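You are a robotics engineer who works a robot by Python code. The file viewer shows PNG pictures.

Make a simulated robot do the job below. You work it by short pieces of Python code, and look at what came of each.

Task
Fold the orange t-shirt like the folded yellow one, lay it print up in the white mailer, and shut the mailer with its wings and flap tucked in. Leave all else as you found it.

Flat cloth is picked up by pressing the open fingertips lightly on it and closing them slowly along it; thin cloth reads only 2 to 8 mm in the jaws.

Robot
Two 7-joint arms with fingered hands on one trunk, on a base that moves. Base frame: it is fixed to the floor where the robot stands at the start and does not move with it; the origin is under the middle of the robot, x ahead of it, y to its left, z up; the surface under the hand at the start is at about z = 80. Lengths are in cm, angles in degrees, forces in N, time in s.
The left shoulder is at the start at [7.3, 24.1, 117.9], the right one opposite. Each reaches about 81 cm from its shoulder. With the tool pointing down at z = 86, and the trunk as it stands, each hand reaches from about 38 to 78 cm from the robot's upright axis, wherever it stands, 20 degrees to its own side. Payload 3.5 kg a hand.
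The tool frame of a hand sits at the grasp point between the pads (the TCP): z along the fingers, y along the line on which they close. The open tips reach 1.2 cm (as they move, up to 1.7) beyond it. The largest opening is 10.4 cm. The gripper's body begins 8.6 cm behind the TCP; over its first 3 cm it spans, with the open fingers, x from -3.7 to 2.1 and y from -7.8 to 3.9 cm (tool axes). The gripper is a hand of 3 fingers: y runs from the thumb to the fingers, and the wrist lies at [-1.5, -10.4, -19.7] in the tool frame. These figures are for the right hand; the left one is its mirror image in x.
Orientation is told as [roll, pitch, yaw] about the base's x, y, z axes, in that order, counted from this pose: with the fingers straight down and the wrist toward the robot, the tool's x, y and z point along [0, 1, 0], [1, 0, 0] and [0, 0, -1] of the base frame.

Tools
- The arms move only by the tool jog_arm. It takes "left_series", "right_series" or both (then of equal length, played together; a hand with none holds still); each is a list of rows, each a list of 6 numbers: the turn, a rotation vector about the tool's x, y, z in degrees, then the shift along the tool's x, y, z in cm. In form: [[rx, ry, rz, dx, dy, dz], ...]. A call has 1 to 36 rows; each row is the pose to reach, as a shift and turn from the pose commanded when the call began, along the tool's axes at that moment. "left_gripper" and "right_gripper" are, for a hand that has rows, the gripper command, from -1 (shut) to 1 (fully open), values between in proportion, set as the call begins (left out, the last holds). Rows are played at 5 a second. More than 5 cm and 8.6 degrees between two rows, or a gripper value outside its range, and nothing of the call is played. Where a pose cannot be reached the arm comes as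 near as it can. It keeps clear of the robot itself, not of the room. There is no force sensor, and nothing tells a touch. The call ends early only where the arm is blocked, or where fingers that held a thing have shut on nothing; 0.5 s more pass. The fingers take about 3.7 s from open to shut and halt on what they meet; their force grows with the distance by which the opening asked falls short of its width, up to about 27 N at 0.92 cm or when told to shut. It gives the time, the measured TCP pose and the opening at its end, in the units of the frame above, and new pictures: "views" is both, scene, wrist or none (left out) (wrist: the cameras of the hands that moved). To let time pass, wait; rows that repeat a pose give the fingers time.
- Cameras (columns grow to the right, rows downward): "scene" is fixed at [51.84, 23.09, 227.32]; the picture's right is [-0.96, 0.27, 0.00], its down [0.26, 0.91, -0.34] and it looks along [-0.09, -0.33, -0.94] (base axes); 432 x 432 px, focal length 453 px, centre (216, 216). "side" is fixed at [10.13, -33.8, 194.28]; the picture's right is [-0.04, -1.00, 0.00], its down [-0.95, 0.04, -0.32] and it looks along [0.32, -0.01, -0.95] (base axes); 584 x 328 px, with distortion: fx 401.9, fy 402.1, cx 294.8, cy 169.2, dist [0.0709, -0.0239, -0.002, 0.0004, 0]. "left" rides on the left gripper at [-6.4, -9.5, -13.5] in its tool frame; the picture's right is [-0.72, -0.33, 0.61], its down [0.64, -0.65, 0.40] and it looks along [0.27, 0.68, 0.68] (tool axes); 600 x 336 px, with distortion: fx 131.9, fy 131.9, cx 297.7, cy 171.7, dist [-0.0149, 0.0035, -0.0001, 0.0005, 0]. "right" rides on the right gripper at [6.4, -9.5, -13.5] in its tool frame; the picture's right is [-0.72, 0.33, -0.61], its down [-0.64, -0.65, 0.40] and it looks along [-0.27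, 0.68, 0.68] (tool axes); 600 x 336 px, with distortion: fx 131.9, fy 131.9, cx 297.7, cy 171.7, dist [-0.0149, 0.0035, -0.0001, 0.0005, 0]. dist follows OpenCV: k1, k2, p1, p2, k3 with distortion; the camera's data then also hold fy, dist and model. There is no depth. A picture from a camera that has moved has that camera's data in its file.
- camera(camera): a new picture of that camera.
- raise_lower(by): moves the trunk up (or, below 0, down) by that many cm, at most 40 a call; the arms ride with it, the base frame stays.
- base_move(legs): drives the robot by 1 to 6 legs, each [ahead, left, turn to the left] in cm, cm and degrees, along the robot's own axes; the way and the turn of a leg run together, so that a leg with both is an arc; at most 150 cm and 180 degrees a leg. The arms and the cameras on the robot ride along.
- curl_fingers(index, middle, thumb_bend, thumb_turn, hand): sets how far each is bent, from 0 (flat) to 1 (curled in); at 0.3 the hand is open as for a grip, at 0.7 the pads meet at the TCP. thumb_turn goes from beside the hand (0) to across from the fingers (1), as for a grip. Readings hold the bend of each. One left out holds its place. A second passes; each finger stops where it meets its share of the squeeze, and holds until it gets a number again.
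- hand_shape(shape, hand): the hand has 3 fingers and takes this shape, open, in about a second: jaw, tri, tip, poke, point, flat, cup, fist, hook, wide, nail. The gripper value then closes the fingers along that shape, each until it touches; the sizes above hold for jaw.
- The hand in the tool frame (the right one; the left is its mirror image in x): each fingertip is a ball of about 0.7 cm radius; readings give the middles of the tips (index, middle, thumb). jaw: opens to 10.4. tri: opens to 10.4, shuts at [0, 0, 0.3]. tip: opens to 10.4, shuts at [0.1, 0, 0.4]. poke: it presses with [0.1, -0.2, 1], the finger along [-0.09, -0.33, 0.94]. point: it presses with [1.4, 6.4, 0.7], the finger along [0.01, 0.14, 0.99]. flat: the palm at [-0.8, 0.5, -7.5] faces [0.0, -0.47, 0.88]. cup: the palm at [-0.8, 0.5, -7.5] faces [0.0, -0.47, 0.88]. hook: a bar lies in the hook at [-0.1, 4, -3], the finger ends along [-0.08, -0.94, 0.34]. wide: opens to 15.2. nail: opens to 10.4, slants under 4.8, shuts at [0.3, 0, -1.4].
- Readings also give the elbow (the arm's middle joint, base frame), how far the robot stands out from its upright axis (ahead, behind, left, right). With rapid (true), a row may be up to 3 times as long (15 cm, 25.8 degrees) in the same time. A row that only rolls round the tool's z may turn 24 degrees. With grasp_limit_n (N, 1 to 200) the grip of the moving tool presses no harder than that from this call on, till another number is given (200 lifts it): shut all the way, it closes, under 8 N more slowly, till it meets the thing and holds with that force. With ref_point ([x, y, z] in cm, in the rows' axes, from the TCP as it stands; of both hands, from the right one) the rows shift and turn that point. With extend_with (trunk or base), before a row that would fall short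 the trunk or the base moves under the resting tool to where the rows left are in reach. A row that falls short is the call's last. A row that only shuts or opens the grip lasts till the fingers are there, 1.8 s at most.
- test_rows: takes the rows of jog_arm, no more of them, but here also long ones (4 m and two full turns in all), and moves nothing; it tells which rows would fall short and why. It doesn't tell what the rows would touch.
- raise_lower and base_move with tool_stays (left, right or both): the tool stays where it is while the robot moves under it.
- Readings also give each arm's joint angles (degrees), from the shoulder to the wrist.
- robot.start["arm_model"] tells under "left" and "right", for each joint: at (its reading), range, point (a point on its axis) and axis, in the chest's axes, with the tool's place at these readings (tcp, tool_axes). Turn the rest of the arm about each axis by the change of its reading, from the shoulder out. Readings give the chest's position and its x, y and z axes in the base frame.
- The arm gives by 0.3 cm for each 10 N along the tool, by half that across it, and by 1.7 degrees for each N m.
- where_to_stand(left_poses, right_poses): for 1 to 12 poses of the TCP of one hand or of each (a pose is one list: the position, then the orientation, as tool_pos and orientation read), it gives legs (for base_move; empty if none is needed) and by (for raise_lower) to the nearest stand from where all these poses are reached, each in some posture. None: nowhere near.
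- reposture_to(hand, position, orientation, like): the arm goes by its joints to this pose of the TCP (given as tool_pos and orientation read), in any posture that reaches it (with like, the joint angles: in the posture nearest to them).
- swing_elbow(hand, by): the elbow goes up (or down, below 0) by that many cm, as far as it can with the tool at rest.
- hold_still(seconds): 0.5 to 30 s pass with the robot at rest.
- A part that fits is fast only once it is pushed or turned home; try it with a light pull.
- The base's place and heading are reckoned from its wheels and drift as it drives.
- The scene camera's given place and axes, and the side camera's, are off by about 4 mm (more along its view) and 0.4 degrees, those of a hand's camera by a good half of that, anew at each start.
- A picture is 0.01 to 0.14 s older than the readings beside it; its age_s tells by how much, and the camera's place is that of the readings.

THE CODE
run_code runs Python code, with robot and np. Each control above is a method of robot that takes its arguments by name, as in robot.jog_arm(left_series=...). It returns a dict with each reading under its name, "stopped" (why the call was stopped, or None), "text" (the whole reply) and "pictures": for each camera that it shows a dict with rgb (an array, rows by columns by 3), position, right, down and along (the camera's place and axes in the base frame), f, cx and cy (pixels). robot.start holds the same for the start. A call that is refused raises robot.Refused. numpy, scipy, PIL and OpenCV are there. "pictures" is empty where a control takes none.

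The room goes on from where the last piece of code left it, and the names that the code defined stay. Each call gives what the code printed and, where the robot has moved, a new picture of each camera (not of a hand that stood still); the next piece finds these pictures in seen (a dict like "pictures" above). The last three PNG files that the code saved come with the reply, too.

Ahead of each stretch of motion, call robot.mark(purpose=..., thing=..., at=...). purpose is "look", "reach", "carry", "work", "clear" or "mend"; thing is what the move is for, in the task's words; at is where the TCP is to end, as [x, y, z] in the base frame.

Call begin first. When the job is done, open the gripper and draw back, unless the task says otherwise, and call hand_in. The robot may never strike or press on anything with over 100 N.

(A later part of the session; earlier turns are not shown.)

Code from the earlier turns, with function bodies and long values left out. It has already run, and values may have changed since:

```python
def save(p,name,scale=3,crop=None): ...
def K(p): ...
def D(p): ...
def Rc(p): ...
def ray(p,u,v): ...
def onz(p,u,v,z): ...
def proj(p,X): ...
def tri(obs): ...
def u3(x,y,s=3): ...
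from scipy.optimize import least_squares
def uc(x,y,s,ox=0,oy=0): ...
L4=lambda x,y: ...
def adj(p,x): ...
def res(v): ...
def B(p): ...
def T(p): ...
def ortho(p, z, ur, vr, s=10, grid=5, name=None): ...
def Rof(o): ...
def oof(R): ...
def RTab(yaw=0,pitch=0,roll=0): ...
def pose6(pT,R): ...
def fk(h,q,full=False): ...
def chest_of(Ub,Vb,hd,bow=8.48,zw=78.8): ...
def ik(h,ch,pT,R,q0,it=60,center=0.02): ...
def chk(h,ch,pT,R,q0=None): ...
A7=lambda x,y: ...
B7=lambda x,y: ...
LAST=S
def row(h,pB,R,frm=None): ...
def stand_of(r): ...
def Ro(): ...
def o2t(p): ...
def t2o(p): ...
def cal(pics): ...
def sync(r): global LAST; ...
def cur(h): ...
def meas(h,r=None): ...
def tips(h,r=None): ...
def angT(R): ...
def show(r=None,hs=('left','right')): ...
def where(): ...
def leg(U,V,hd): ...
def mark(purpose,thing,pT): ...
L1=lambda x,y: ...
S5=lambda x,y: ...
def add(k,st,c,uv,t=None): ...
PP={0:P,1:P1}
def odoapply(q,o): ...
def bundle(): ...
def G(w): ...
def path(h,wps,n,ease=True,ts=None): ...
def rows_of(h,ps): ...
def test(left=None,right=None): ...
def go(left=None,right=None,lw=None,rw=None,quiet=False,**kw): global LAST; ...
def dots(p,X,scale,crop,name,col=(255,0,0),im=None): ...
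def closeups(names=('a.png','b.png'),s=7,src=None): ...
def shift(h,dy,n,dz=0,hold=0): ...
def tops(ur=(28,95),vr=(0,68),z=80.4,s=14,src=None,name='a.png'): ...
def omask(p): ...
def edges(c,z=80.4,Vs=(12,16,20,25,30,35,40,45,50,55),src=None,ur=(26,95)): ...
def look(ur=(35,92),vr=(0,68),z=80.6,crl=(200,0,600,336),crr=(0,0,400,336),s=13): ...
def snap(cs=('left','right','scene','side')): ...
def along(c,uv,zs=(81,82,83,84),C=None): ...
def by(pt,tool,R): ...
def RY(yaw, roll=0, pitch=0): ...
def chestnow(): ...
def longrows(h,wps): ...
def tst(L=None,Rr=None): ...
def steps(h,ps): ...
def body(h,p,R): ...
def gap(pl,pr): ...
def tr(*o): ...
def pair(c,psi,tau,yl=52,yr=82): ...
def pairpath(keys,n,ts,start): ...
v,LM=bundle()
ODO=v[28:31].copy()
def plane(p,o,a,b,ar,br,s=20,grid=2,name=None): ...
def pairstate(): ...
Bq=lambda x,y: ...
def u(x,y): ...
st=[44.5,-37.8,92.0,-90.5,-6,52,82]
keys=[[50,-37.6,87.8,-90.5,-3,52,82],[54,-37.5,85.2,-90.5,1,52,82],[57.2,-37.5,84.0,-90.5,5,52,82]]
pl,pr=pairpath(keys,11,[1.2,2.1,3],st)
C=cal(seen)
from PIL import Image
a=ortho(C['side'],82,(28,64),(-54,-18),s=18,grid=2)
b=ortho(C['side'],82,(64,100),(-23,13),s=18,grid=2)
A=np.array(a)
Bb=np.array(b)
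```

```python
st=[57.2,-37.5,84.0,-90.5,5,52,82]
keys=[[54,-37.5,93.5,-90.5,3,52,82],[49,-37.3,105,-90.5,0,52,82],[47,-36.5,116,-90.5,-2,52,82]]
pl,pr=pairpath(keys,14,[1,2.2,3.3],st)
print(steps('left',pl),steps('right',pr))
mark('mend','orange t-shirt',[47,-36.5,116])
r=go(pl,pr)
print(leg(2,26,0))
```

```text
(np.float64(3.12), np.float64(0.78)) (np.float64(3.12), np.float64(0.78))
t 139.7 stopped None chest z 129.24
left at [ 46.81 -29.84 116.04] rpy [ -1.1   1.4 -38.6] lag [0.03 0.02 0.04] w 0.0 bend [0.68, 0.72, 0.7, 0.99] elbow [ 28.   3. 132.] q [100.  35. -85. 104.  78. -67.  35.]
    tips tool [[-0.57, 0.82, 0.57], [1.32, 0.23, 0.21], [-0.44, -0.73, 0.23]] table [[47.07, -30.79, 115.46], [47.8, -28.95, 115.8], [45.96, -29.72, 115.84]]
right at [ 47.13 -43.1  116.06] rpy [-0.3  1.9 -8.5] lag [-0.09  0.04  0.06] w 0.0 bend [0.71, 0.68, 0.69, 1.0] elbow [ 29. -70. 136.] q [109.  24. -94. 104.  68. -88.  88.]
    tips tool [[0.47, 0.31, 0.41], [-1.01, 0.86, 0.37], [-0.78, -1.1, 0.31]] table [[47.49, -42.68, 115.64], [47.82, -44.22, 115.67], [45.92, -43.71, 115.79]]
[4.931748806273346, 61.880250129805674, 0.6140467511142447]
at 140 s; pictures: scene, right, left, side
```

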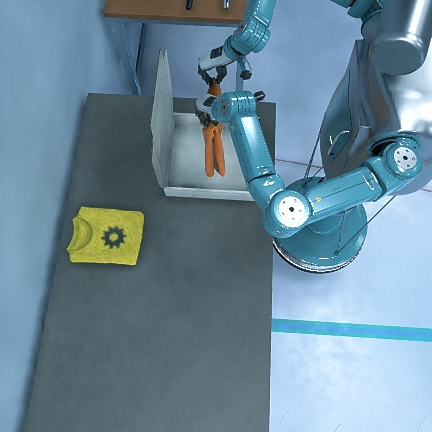

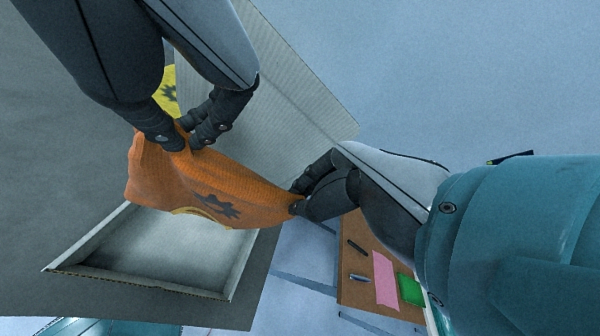

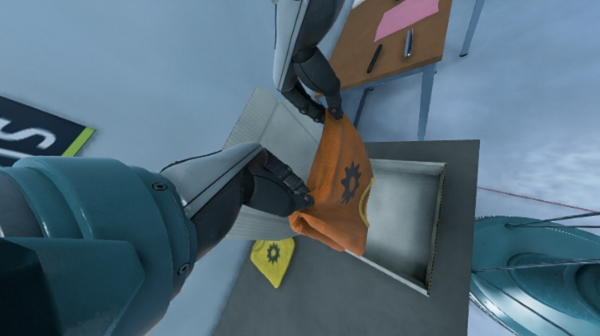

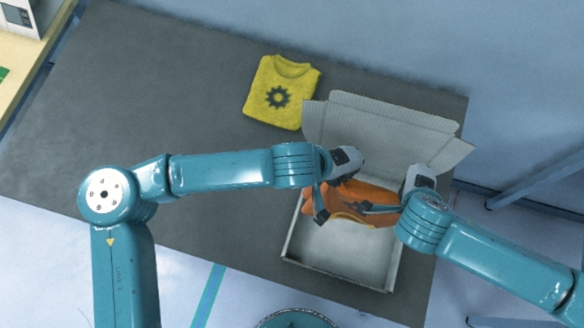

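```python
mark('mend','orange t-shirt',[52,25,116])
r=robot.base_move(legs=[leg(2,26,0)])
sync(r); show(); print(where())
print(LM); print(ODO); print(PP.keys())
```

```text
t 144.4 stopped None chest z 129.24
left at [ 51.28  33.17 115.98] rpy [ -1.1   1.5 -36.9] lag [0. 0. 0.] w 0.0 bend [0.68, 0.72, 0.7, 0.99] elbow [ 32.  65. 132.] q [100.  35. -85. 104.  78. -67.  35.]
    tips tool [[-0.57, 0.82, 0.57], [1.32, 0.23, 0.21], [-0.44, -0.73, 0.23]] table [[51.57, 32.23, 115.4], [52.24, 34.09, 115.74], [50.42, 33.26, 115.78]]
right at [ 52.02  19.9  116.  ] rpy [-0.4  2.  -6.9] lag [0. 0. 0.] w 0.0 bend [0.71, 0.68, 0.69, 1.0] elbow [ 35.  -7. 136.] q [108.  24. -94. 104.  68. -88.  88.]
    tips tool [[0.47, 0.31, 0.41], [-1.01, 0.86, 0.37], [-0.78, -1.1, 0.31]] table [[52.37, 20.33, 115.58], [52.74, 18.8, 115.61], [50.83, 19.26, 115.73]]
(array([ 1.68, 25.54]), np.float64(1.3859532488857553))
{'hemfar': array([78.25, 10.01, 80.25]), 'hemnear': array([42.07, 10.02, 80.15]), 'fsl': array([82.19, 37.82, 80.3 ]), 'fst': array([88.5 , 48.01, 80.24]), 'nsl': array([38.07, 37.77, 80.2 ]), 'nst': array([31.87, 47.93, 80.09]), 'tfr': array([ 97.08, -61.91,  79.81]), 'gear': array([78.75, -4.54, 81.29]), 'bfl': array([ 31.28, -21.37,  87.  ]), 'bbl': array([ 62.68, -21.39,  86.59]), 'bbr': array([ 62.66, -51.09,  86.37]), 'npit': array([41.7 , 38.95, 80.35]), 'nsh': array([44.52, 55.34, 80.19]), 'fpit': array([78.57, 39.13, 80.13]), 'tnr': array([ 25.18, -62.11,  79.82]), 'wingL': array([ 62.71, -17.14, 114.94]), 'wingR': array([ 62.56, -55.14, 115.07]), 'lidL': array([ 62.72, -22.5 , 117.54]), 'lidR': array([ 62.75, -49.91, 117.65]), 'bfr': array([ 31.31, -51.18,  86.44])}
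[ 0.38 -0.77 -0.01]
dict_keys([0, 1, 2])
at 145 s; pictures: scene, right, left, side
```

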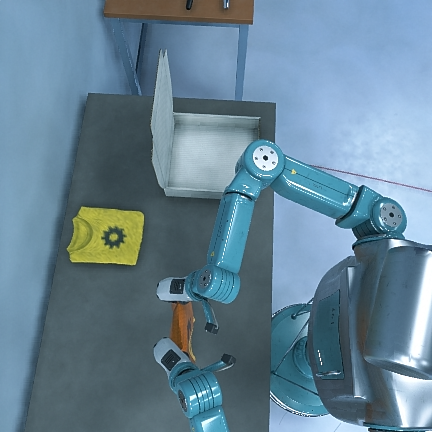

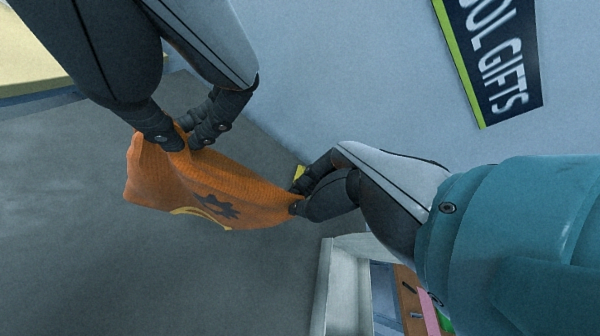

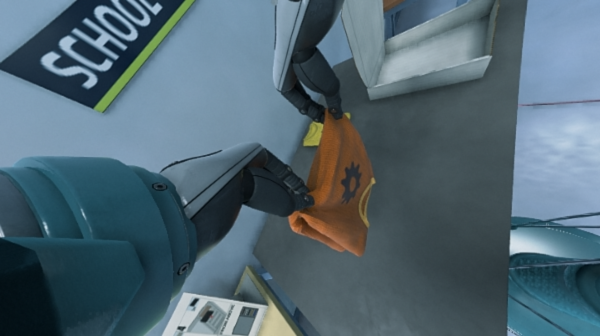

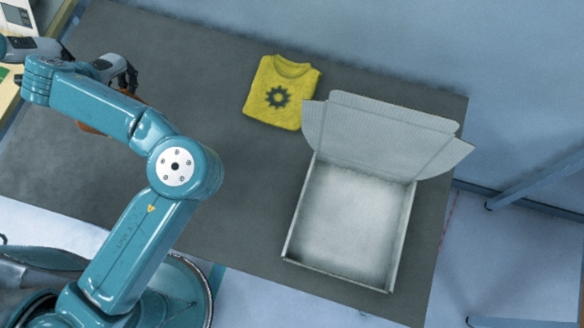

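```python
seen=snap(); C=cal(seen)
Lk=['bfl','bfr','bbl','bbr','tnr','tfr','gear','wingL','wingR']
LM['bfl']=np.array([31.3,-21.35,86.5])
X=np.array([LM[k] for k in Lk])
print({k:np.round(q,1) for k,q in zip(Lk,proj(C['left'],B(X)))})
print({k:np.round(q,1) for k,q in zip(Lk,proj(C['right'],B(X)))})
dots(C['left'],X,6,(320,0,560,130),'a.png')
dots(C['right'],X,6,(270,150,420,336),'b.png')
```

```text
{'bfl': array([494.2,  56.4]), 'bfr': array([505.8, -16. ]), 'bbl': array([368.2,  88.6]), 'bbr': array([385. ,  41.1]), 'tnr': array([535. , -27.2]), 'tfr': array([333.4,  65.8]), 'gear': array([328.1, 131. ]), 'wingL': array([341.7,  14.2]), 'wingR': array([378.9, -65.3])}
{'bfl': array([321.8, 344.9]), 'bfr': array([375. , 351.6]), 'bbl': array([332.1, 237.5]), 'bbr': array([368.6, 258.5]), 'tnr': array([374.8, 367.5]), 'tfr': array([364.8, 210.3]), 'gear': array([305. , 192.1]), 'wingL': array([399.8, 228.8]), 'wingR': array([446.4, 268. ])}
at 146 s; pictures: a.png, b.png
```

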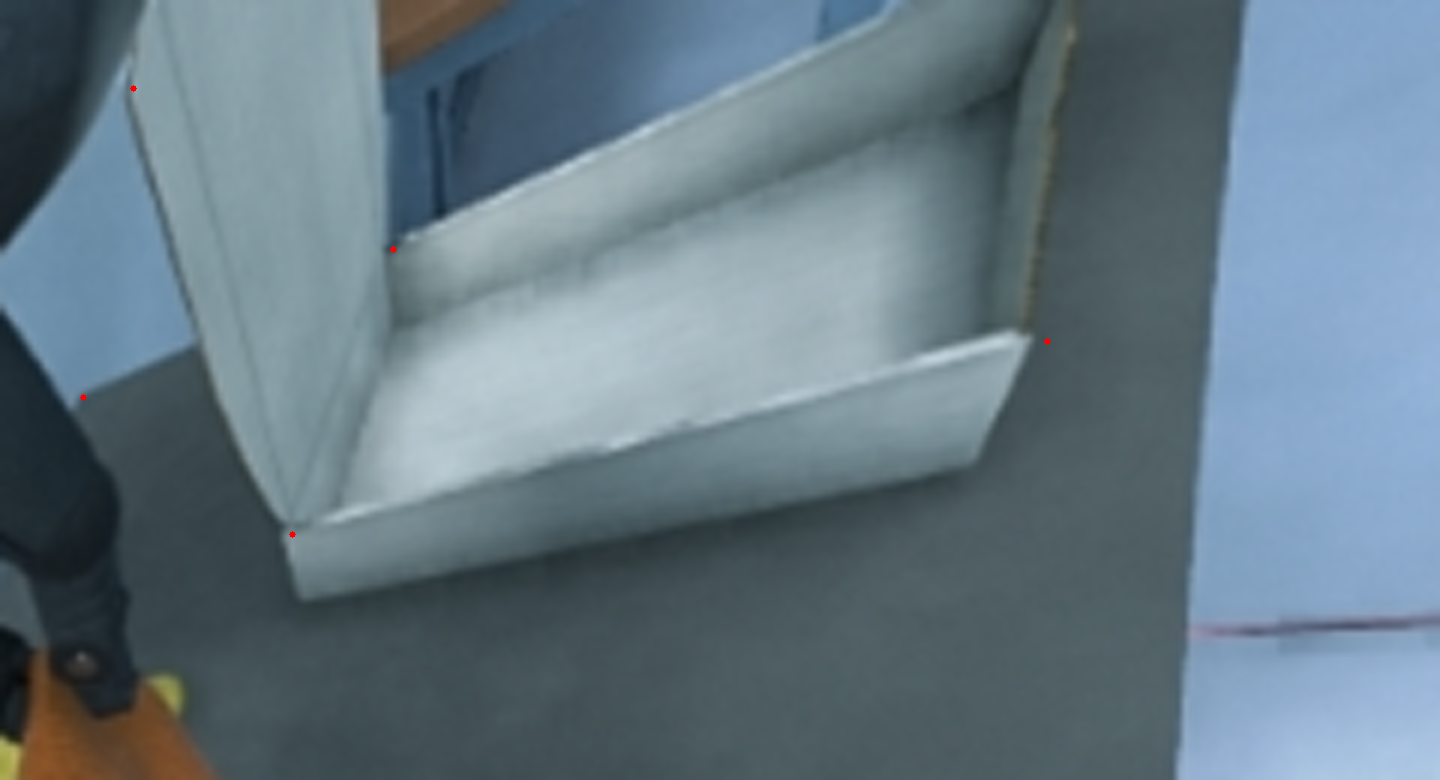

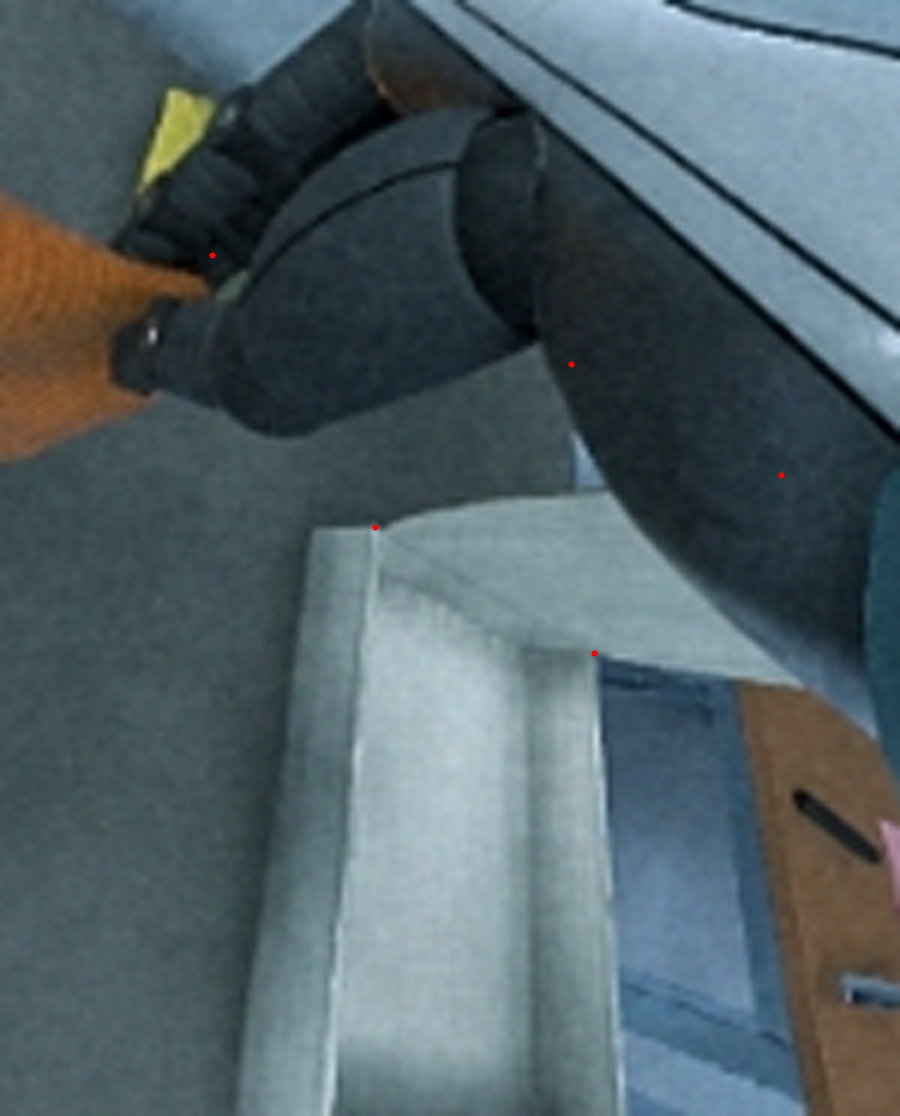

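```python
def fitodo(obs,pics=None,apply=True):
    pics=pics or seen; o0=ODO.copy()
    def rs(o):
        ODO[:]=o;Cc=cal(pics)
        return np.concatenate([proj(Cc[c],B(np.array([LM[k] if isinstance(k,str) else k],float)))[0]-np.array(uv) for k,c,uv in obs]+[(o-o0)*0.3])
    so=least_squares(rs,o0,loss='soft_l1');print(o0,so.x,np.round(rs(so.x),1))
    ODO[:]=so.x if apply else o0
fitodo([('bfl','left',uc(1031,336,6,320,0)),('bbl','left',uc(286,530,6,320,0)),('bbr','left',uc(389,244,6,320,0)),('wingL','left',uc(127,85,6,320,0)),
        ('bbl','right',uc(376,528,6,270,150)),('bbr','right',uc(597,656,6,270,150))])
C=cal(seen); print(where(),pairstate())
q={h:np.array(LAST[h+'_joints'] if h+'_joints' in LAST else 0) for h in('left','right')}
print([k for k in LAST.keys()])
c0_,ps0=pairstate()
for U,z,tau in [(74,107,20),(78,106,25),(80,106,30),(82,106,35),(72,101,20),(63,90,12),(58,85,8),(48.5,82.8,0)]:
    a,b=pair(np.array([U,26,z]),-90.5,tau)
    print(U,z,tau); tst([a],[b])
```

```text
[ 0.38 -0.77 -0.01] [-0.01 -0.34  0.28] [ 0.2  0.3  0.3 -0.1  0.3  0.2  0.2  0.   0.8 -0.6  0.1 -0.7 -0.1  0.1  0.1]
(array([ 1.02, 25.82]), np.float64(1.6797046932273325)) (array([ 50.99,  27.08, 115.99]), np.float64(-88.87972402563048))
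['stopped', 'text', 'time', 'left_tool_pos', 'left_orientation', 'left_gripper_width', 'left_shape', 'left_bend', 'left_fingertips', 'left_joint angles', 'left_elbow', 'right_tool_pos', 'right_orientation', 'right_gripper_width', 'right_shape', 'right_bend', 'right_fingertips', 'right_joint angles', 'right_elbow', 'trunk travel left (down, up)', 'robot x, y, heading', 'stands out', 'chest position', 'chest axes', 'pictures']
74 107 20
['every row is in reach']
78 106 25
['left hand would fall short: row 1 (row 1: the arm is stretched; short by 1.3 cm and 1.0 degrees; the last pose is in reach with the trunk moved by -5.0 cm; with extend_with the robot looks for a place from which the rows are in reach)']
80 106 30
['left hand would fall short: row 1 (row 1: the arm is stretched; short by 2.6 cm and 3.0 degrees; the last pose is in reach with the trunk moved by -10.0 cm; with extend_with the robot looks for a place from which the rows are in reach)', 'right hand would fall short: row 1 (row 1: the arm is stretched; short by 0.6 cm and 1.0 degrees; the last pose is in reach with the trunk moved by -15.0 cm; with extend_with the robot looks for a place from which the rows are in reach)']
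82 106 35
['left hand would fall short: row 1 (row 1: the arm is stretched; short by 4.0 cm and 4.0 degrees; the last pose is in reach with the trunk moved by -10.0 cm; with extend_with the robot looks for a place from which the rows are in reach)', 'right hand would fall short: row 1 (row 1: the arm is stretched; short by 2.2 cm and 2.0 degrees; the last pose is in reach with the trunk moved by -5.0 cm; with extend_with the robot looks for a place from which the rows are in reach)']
72 101 20
['every row is in reach']
63 90 12
['every row is in reach']
58 85 8
['every row is in reach']
48.5 82.8 0
['every row is in reach']
at 146 s; pictures: scene, side
```

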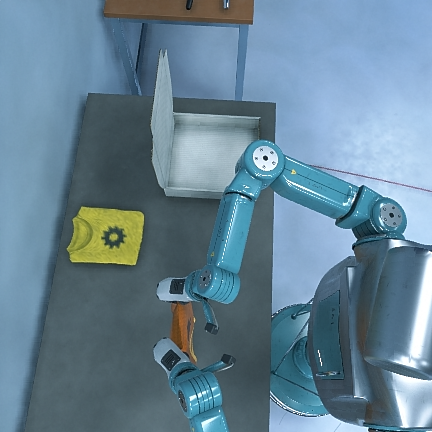

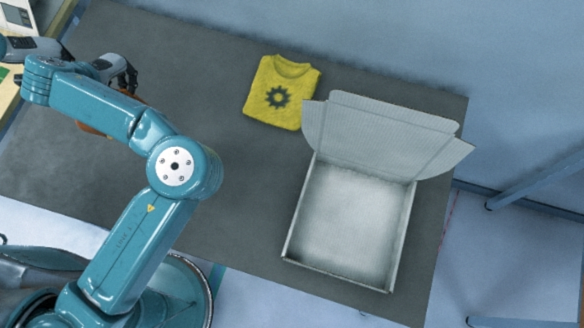

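```python
mark('mend','orange t-shirt',[49.5,26,82.7])
r=robot.raise_lower(by=-9); sync(r); show()
c0_,ps0=pairstate()
st=[*c0_,ps0,-2,52,82]; print(st)
keys=[[66,26.5,107.5,-90.5,12,52,82],[79,26,106.5,-90.5,25,52,82],[74,26,103.3,-90.5,25,52,82],[67.5,26,99.0,-90.5,22,52,82],[60,26,90,-90.5,18,52,82],[55,26,84.8,-90.5,15,52,82],[49.5,26,82.7,-90.5,15,52,82]]
pl,pr=pairpath(keys,34,[1.5,3.0,4.0,5.0,6.2,7.1,8.0],st)
print(steps('left',pl),steps('right',pr)); ok=test(pl,pr); print(gap(pl,pr).min())
if ok:
    r=go(pl,pr)
    seen=snap(); C=cal(seen)
    tops(ur=(36,84),vr=(4,48),z=81,s=16,name='a.png')
    save(seen['left'],'b.png',2.5,None)
    save(seen['right'],'c.png',2.5,None)
```

```text
t 147.5 stopped None chest z 120.2
left at [ 50.5   33.67 107.13] rpy [ -1.    1.4 -36.6] lag [0. 0. 0.] w 0.0 bend [0.68, 0.72, 0.7, 0.99] elbow [ 34.  64. 115.] q [ 84.  31. -59. 109.  67. -86.  33.]
    tips tool [[-0.57, 0.82, 0.57], [1.32, 0.23, 0.21], [-0.44, -0.73, 0.23]] table [[50.8, 32.72, 106.55], [51.46, 34.59, 106.89], [49.64, 33.75, 106.93]]
right at [ 51.33  20.41 107.12] rpy [-0.3  1.9 -6.6] lag [0. 0. 0.] w 0.0 bend [0.71, 0.69, 0.69, 1.0] elbow [ 37.  -5. 116.] q [  87.   20.  -64.  109.   50. -112.   79.]
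    tips tool [[0.47, 0.31, 0.41], [-1.01, 0.86, 0.37], [-0.78, -1.1, 0.31]] table [[51.67, 20.84, 106.7], [52.05, 19.3, 106.73], [50.13, 19.76, 106.85]]
[np.float64(50.91239732785215), np.float64(27.038412785927513), np.float64(107.12499999999999), np.float64(-88.83833012988504), -2, 52, 82]
(np.float64(3.0), np.float64(3.0)) (np.float64(3.0), np.float64(3.0))
['every row is in reach']
2.3
t 155.3 stopped None chest z 120.31
left at [49.35 32.64 82.66] rpy [  9.5 -11.8 -39.3] lag [ 0.07 -0.   -0.04] w 0.0 bend [0.67, 0.71, 0.71, 0.99] elbow [ 24.  65. 100.] q [ 45.  33. -68. 111.  14. -56.  34.]
    tips tool [[-0.57, 0.82, 0.57], [1.32, 0.23, 0.21], [-0.44, -0.73, 0.23]] table [[49.78, 31.68, 82.19], [50.37, 33.53, 82.72], [48.59, 32.75, 82.22]]
right at [49.72 19.36 82.61] rpy [  2.1 -14.8  -8.7] lag [ 0.    0.01 -0.09] w 0.0 bend [0.71, 0.68, 0.69, 1.0] elbow [ 31.  -8. 103.] q [ 61.  26. -92. 111.   1. -91.  99.]
    tips tool [[0.47, 0.31, 0.41], [-1.01, 0.86, 0.37], [-0.72, -0.93, 0.32]] table [[50.19, 19.78, 82.31], [50.5, 18.24, 82.44], [48.82, 18.79, 82.04]]
at 156 s; pictures: scene, right, left, side, a.png, b.png, c.png
```

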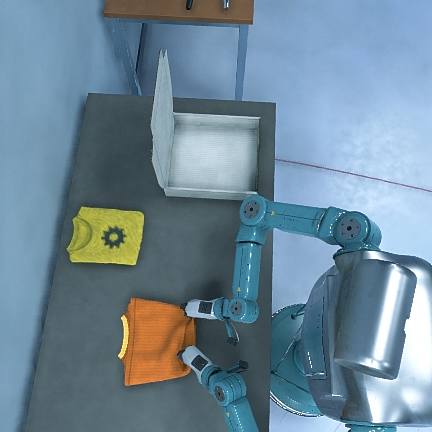

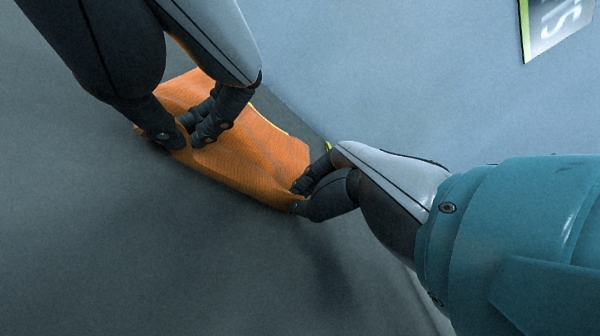

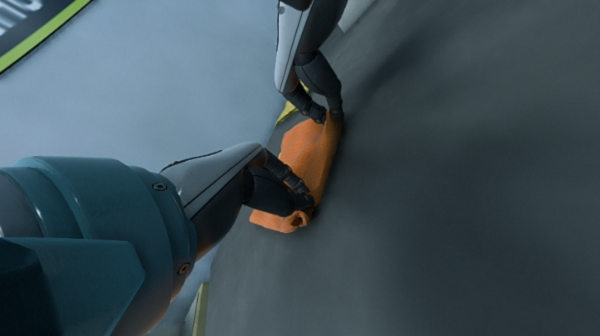

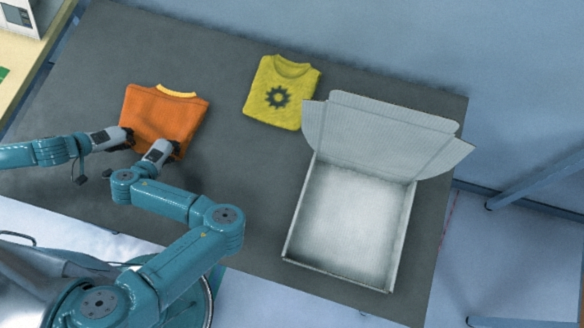

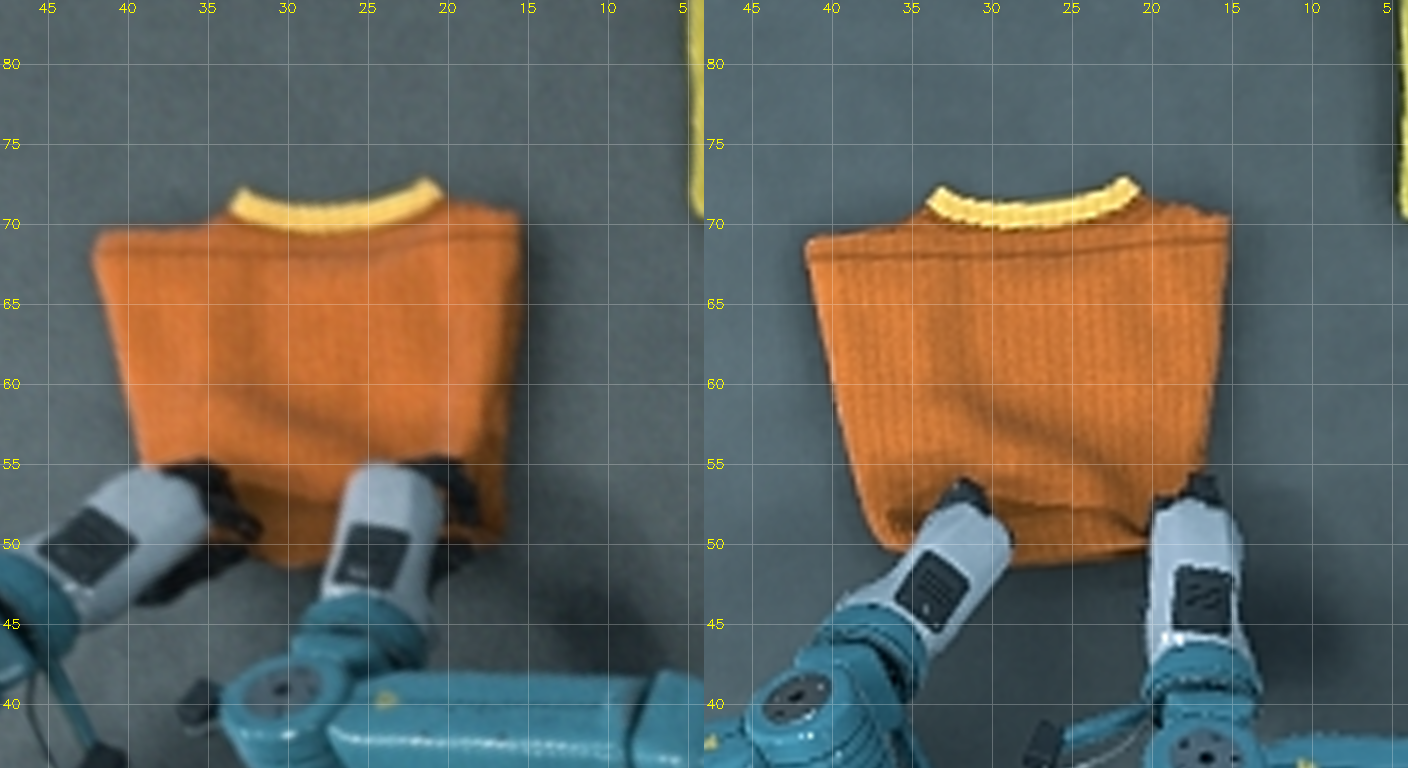

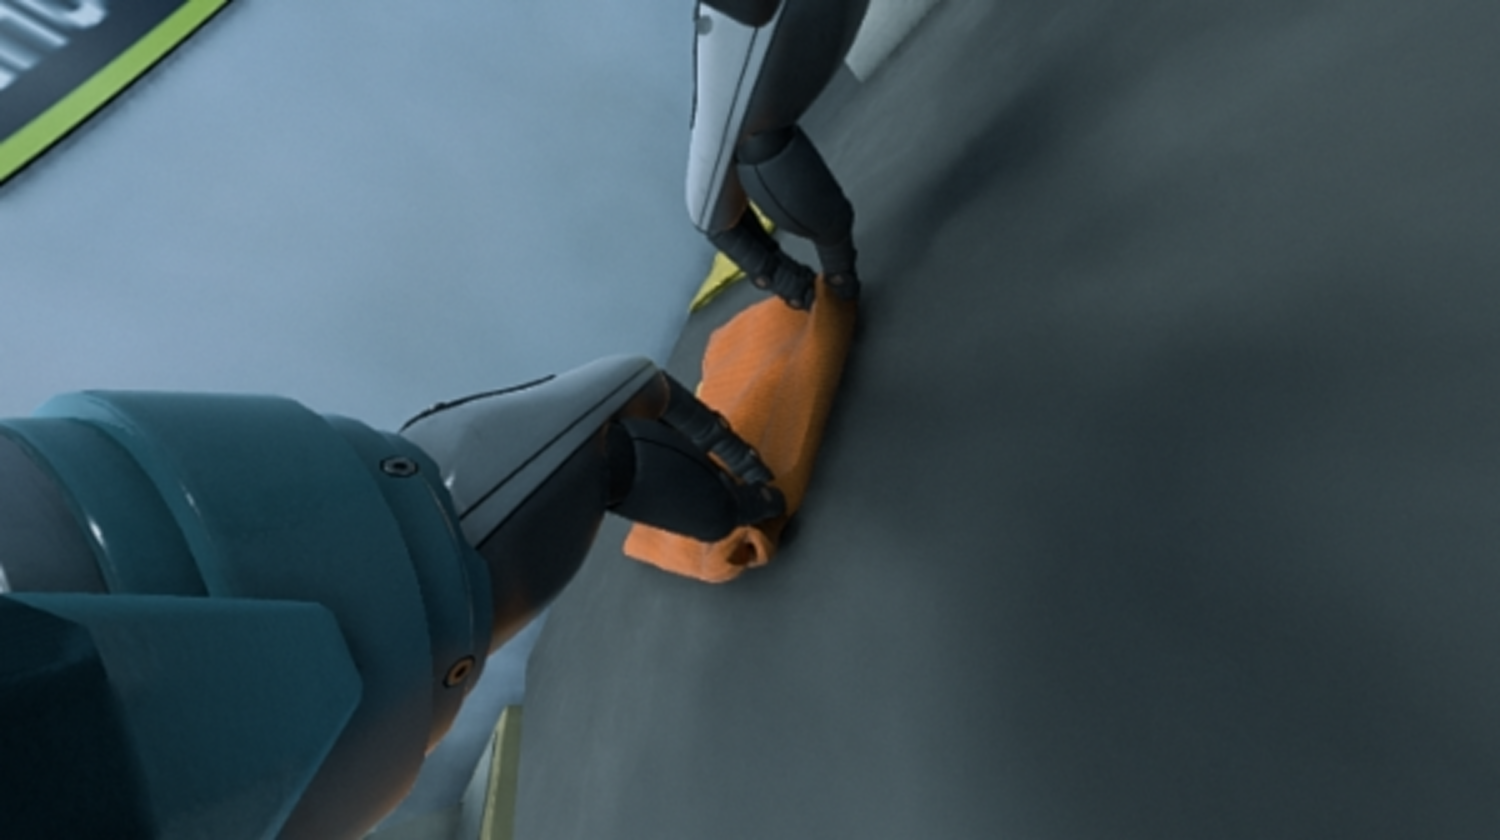

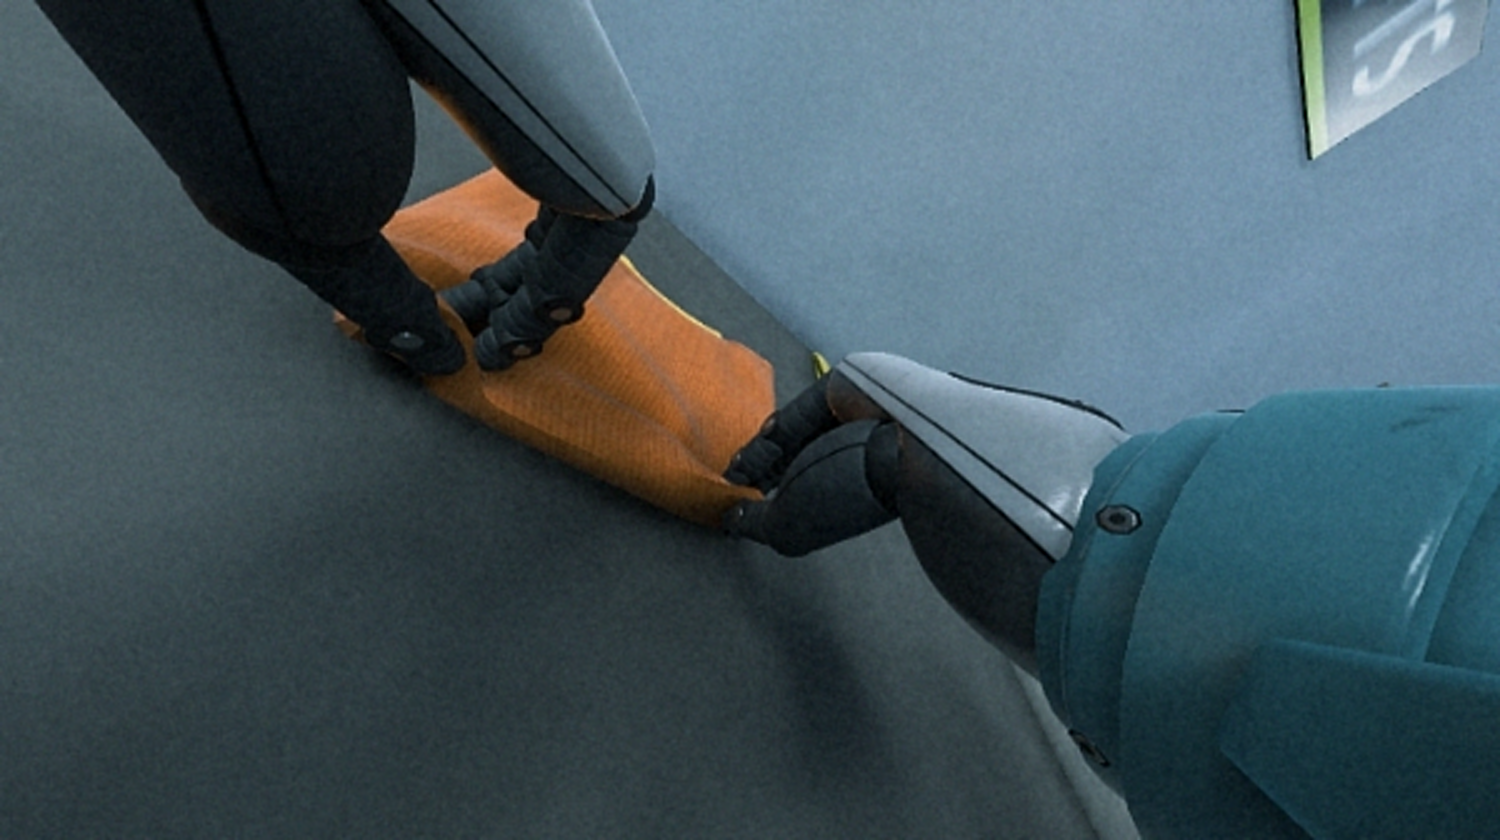

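```python
pL0,RL0=cur('left');pR0,RR0=cur('right')
RLh=RY(-8);RRh=RY(8)
pl=path('left',[(pL0+[0,0,0.3],RL0),(pL0+[0.5,0,3.5],RL0),([58,36,89],RY(-20,0,-6)),([66.0,38.3,86],RLh)],16,ts=[1.2,2,3,4.2])
pr=path('right',[(pR0+[0,0,0.3],RR0),(pR0+[0.5,0,3.5],RR0),([58,19,89],RY(0,0,-6)),([67.0,18.5,86],RRh)],16,ts=[1.2,2,3,4.2])
print(steps('left',pl),steps('right',pr)); ok=test(pl,pr); print(gap(pl,pr).min())
if ok:
    mark('mend','orange t-shirt',[66.5,28.4,86])
    r=go(pl,pr,3.2,3.2)
    seen=snap(); C=cal(seen)
    tops(ur=(36,84),vr=(4,48),z=81.5,s=16,name='a.png')
    save(seen['left'],'b.png',4,(250,80,600,336))
    save(seen['right'],'c.png',4,(50,80,400,336))
```

```text
(np.float64(3.74), np.float64(8.72)) (np.float64(3.26), np.float64(5.21))
['every row is in reach']
2.3
Traceback (most recent call last):
  File "code79", line 8, in <module>
    r=go(pl,pr,3.2,3.2)
  File "code16", line 25, in go
    r=robot.jog_arm(**kw);LAST=r
Refused: row 10 steps farther than a row can; nothing moved
at 156 s; pictures: scene, side
```

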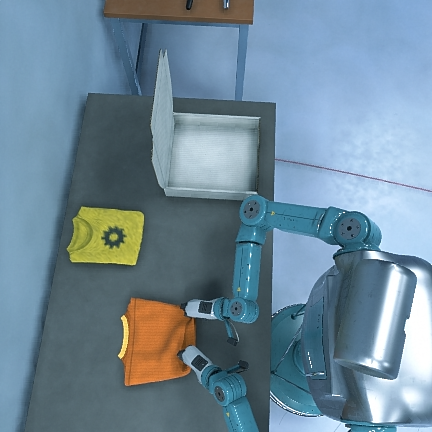

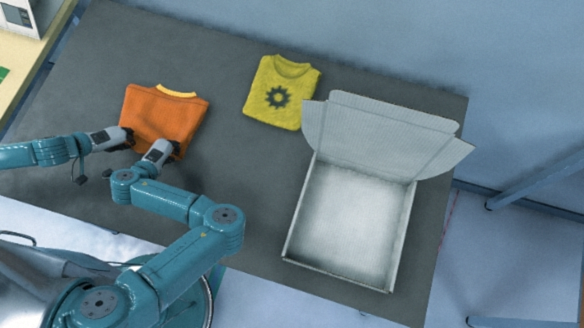

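```python
pl=path('left',[(pL0+[0,0,0.3],RL0),(pL0+[0.5,0,3.5],RL0),([58,36,89],RY(-22,0,-6)),([66.0,38.3,86],RLh)],18,ts=[1.2,2,3.1,4.3])
pr=path('right',[(pR0+[0,0,0.3],RR0),(pR0+[0.5,0,3.5],RR0),([58,19,89],RY(0,0,-6)),([67.0,18.5,86],RRh)],18,ts=[1.2,2,3.1,4.3])
print(steps('left',pl),steps('right',pr))
mark('mend','orange t-shirt',[66.5,28.4,86])
r=go(pl,pr,3.2,3.2)
seen=snap(); C=cal(seen)
tops(ur=(36,84),vr=(4,48),z=81.5,s=16,name='a.png')
save(seen['left'],'b.png',4,(250,80,600,336))
save(seen['right'],'c.png',4,(50,80,400,336))
```

```text
(np.float64(3.08), np.float64(6.5)) (np.float64(2.67), np.float64(4.28))
t 160.3 stopped None chest z 120.24
left at [66.03 38.3  85.81] rpy [ 0.2  0.3 -8.1] lag [ 0.03 -0.   -0.19] w 2.91 bend [0.57, 0.57, 0.59, 1.0] elbow [ 33.  57. 105.] q [ 64.  16. -58.  66.  33. -63.  34.]
    tips tool [[-0.62, 2.25, 0.42], [1.05, 2.37, 0.4], [-0.03, -2.42, 0.34]] table [[68.17, 37.37, 85.38], [68.52, 39.0, 85.4], [63.63, 38.61, 85.48]]
right at [67.01 18.45 85.92] rpy [-0.1  0.2  8.1] lag [ 0.01 -0.05 -0.08] w 3.39 bend [0.58, 0.58, 0.57, 1.0] elbow [ 36.  -3. 110.] q [ 77.  17. -82.  63.  44. -56.  50.]
    tips tool [[0.61, 2.33, 0.32], [-1.14, 2.22, 0.47], [0.04, -2.37, 0.31]] table [[69.23, 19.38, 85.59], [69.37, 17.63, 85.44], [64.66, 18.16, 85.62]]
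at 160 s; pictures: scene, right, left, side, a.png, b.png, c.png
```

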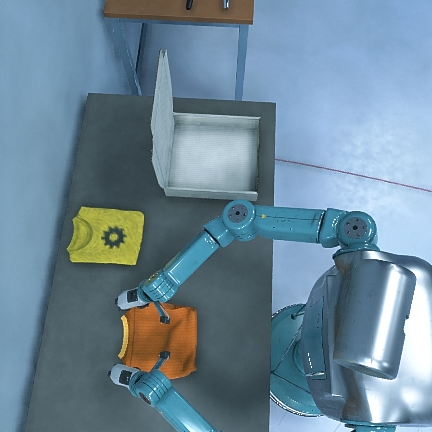

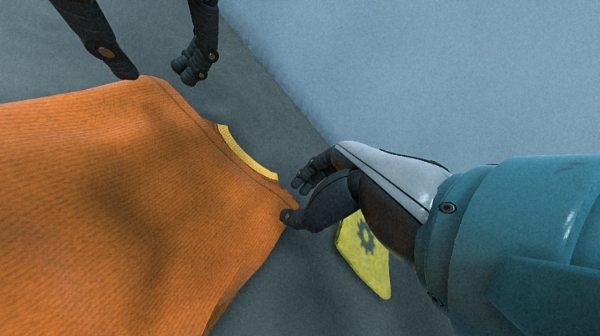

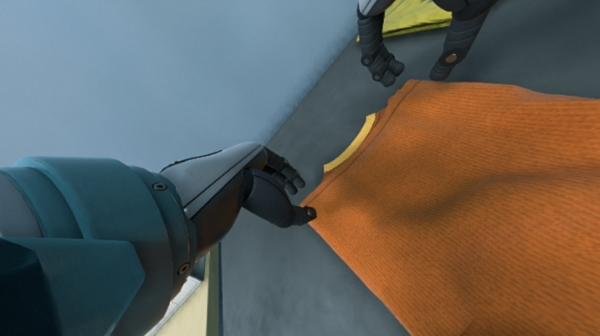

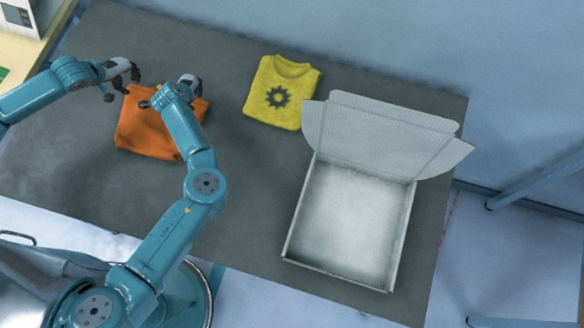

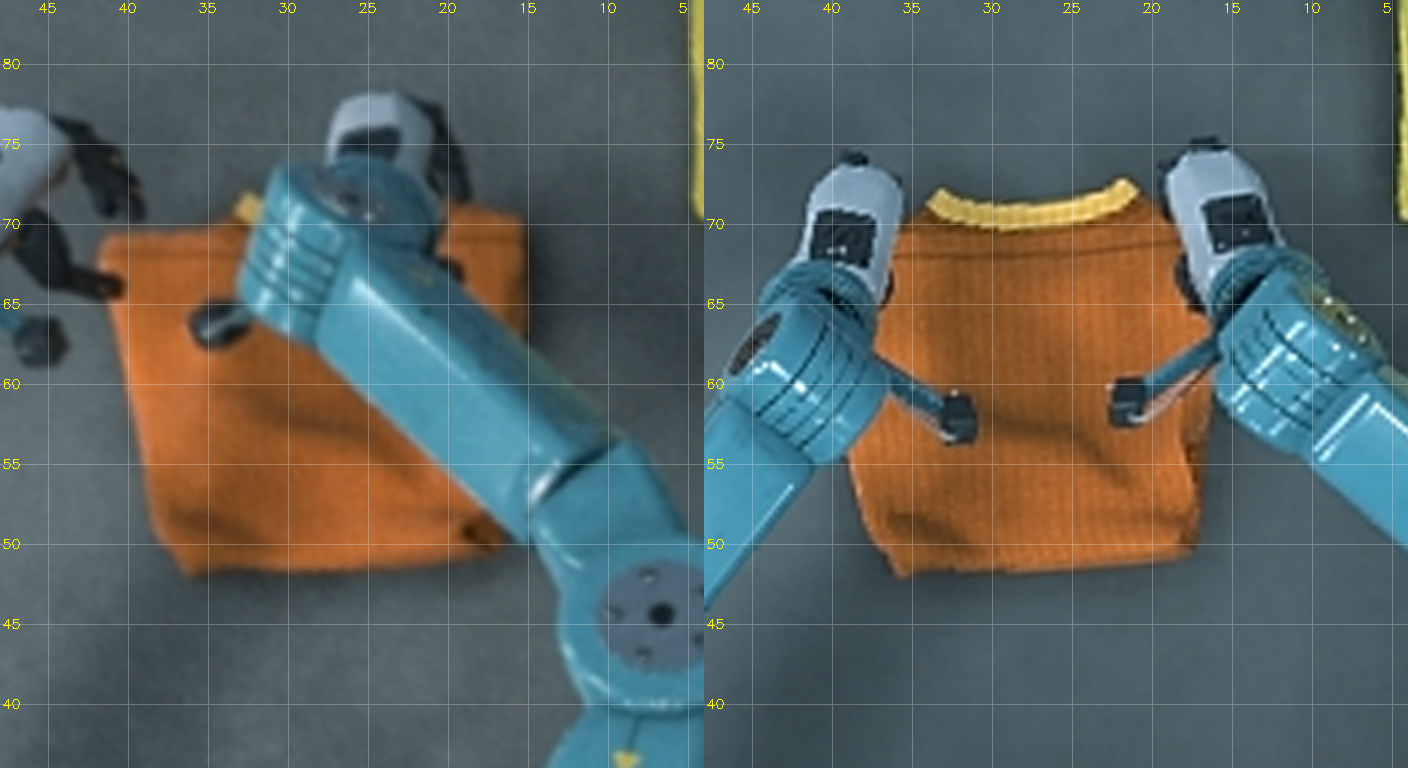

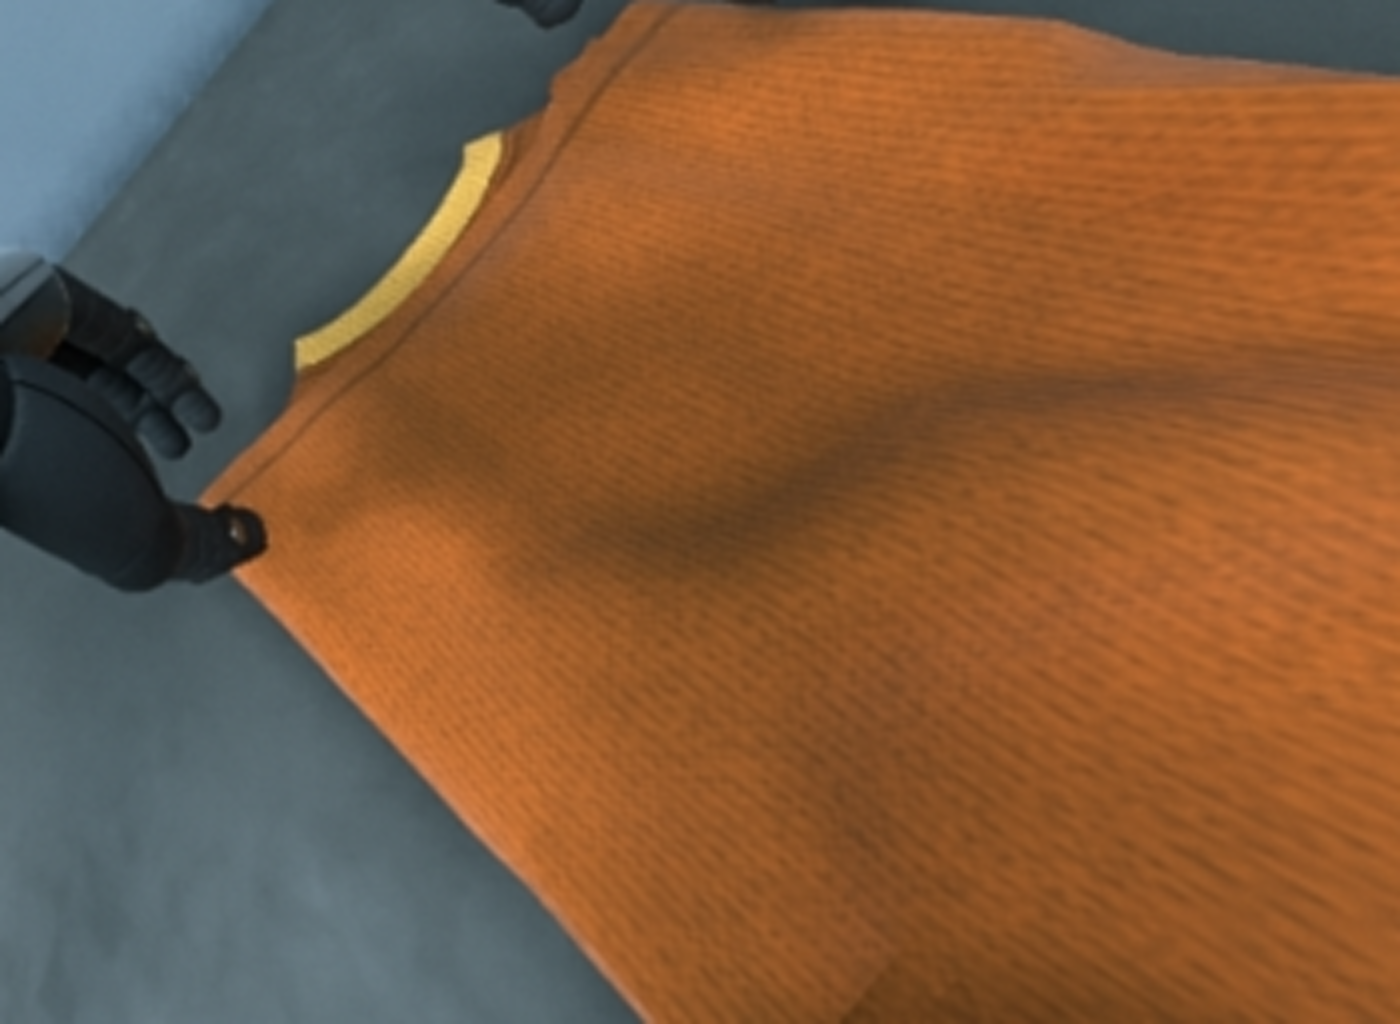

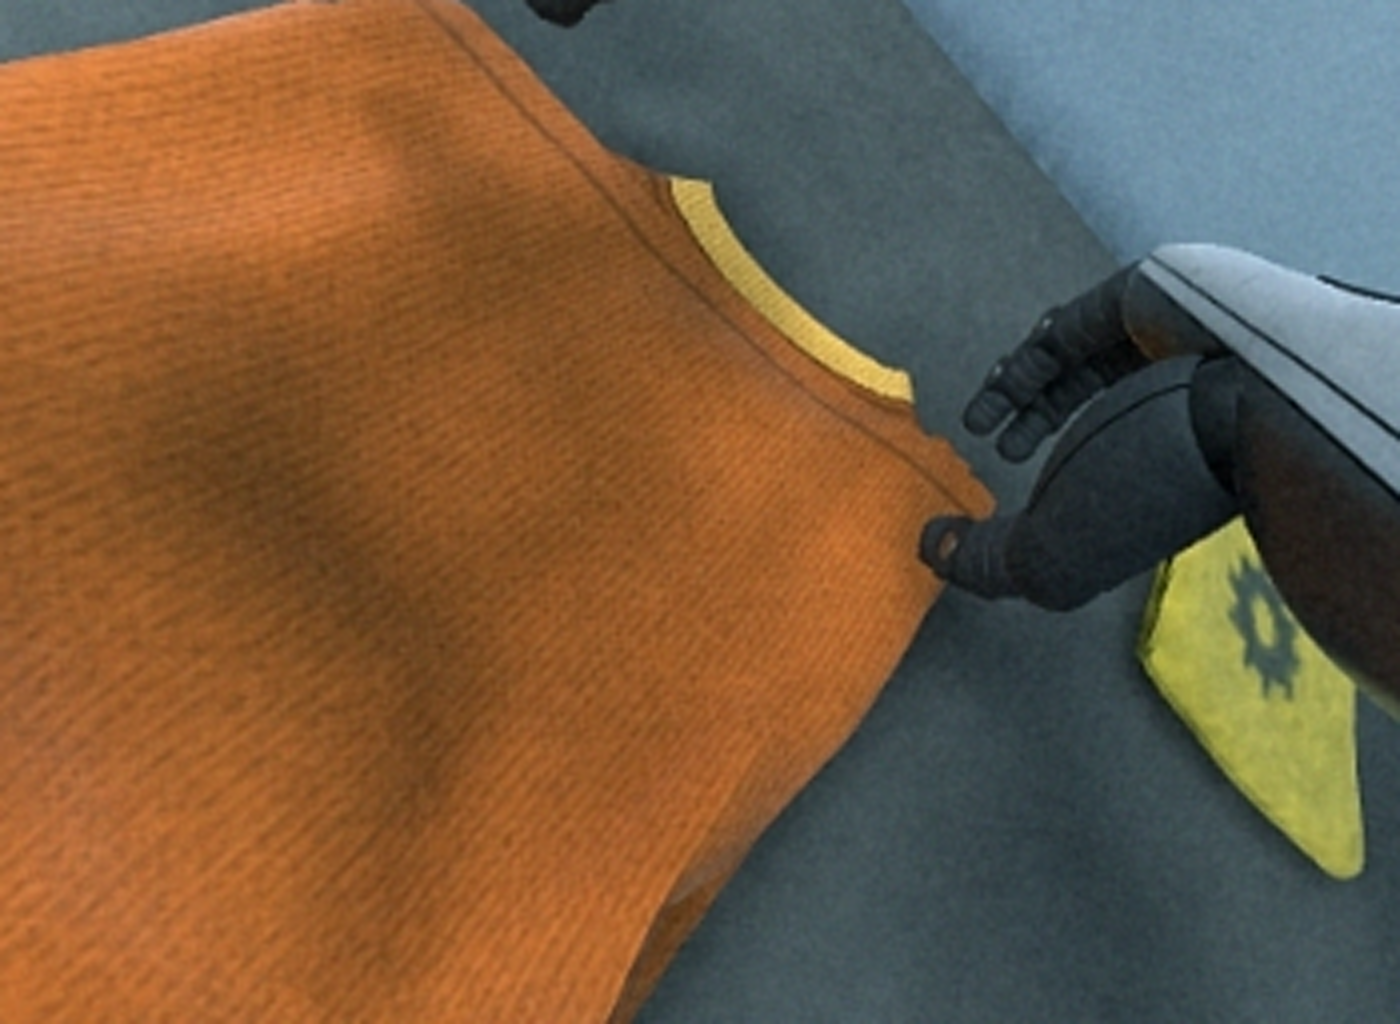

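```python
def cl(x,y): return uc(x,y,4,250,80)
def cr(x,y): return uc(x,y,4,50,80)
print('collar L',tr(('left',cl(295,340)),('right',cr(711,181))))
print('collar R',tr(('left',cl(466,146)),('right',cr(910,372))))
print('bump R',tr(('left',cl(552,76)),('right',cr(948,438))))
print('bump R2',tr(('left',cl(590,40)),('right',cr(972,468))))
# stitch line: intersect curves
def stereo(cA,A_,cB,B_,n=200):
    A_=np.array(A_);B_=np.array(B_);t=np.linspace(0,len(B_)-1,n);Bi=np.stack([np.interp(t,range(len(B_)),B_[:,i]) for i in(0,1)],1)
    for a in A_:
        best=min(((lambda o:(max(o[1]),o[0]))(tri([(C[cA],*a),(C[cB],*b)])) for b in Bi),key=lambda x:x[0]);print(np.round(T(best[1]),2),round(best[0],2))
stereo('left',[cl(240,488),cl(300,432),cl(380,358),cl(480,248),cl(550,166),cl(610,80),cl(655,25)],'right',[cr(420,3),cr(480,70),cr(560,155),cr(640,238),cr(740,332),cr(830,405),cr(890,448),cr(920,470),cr(962,512)])
save(seen['left'],'b.png',10,(340,40,470,140))
save(seen['right'],'c.png',10,(100,40,230,140))
```

```text
collar L (array([71.86, 33.25, 80.35]), [0.05, 0.05])
collar R (array([73.16, 21.6 , 79.5 ]), [0.07, 0.07])
bump R (array([71.3 , 18.39, 80.59]), [0.02, 0.02])
bump R2 (array([71.08, 16.65, 80.66]), [0.05, 0.05])
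[66.4  38.58 83.22] 0.0
[66.05 35.47 83.54] 0.0
[66.39 31.68 82.71] 0.0
[64.98 27.69 85.28] 0.0
[63.58 26.23 87.76] 0.0
[61.29 26.95 91.67] 0.0
[60.86 26.62 92.41] 0.0
at 160 s; pictures: b.png, c.png
```

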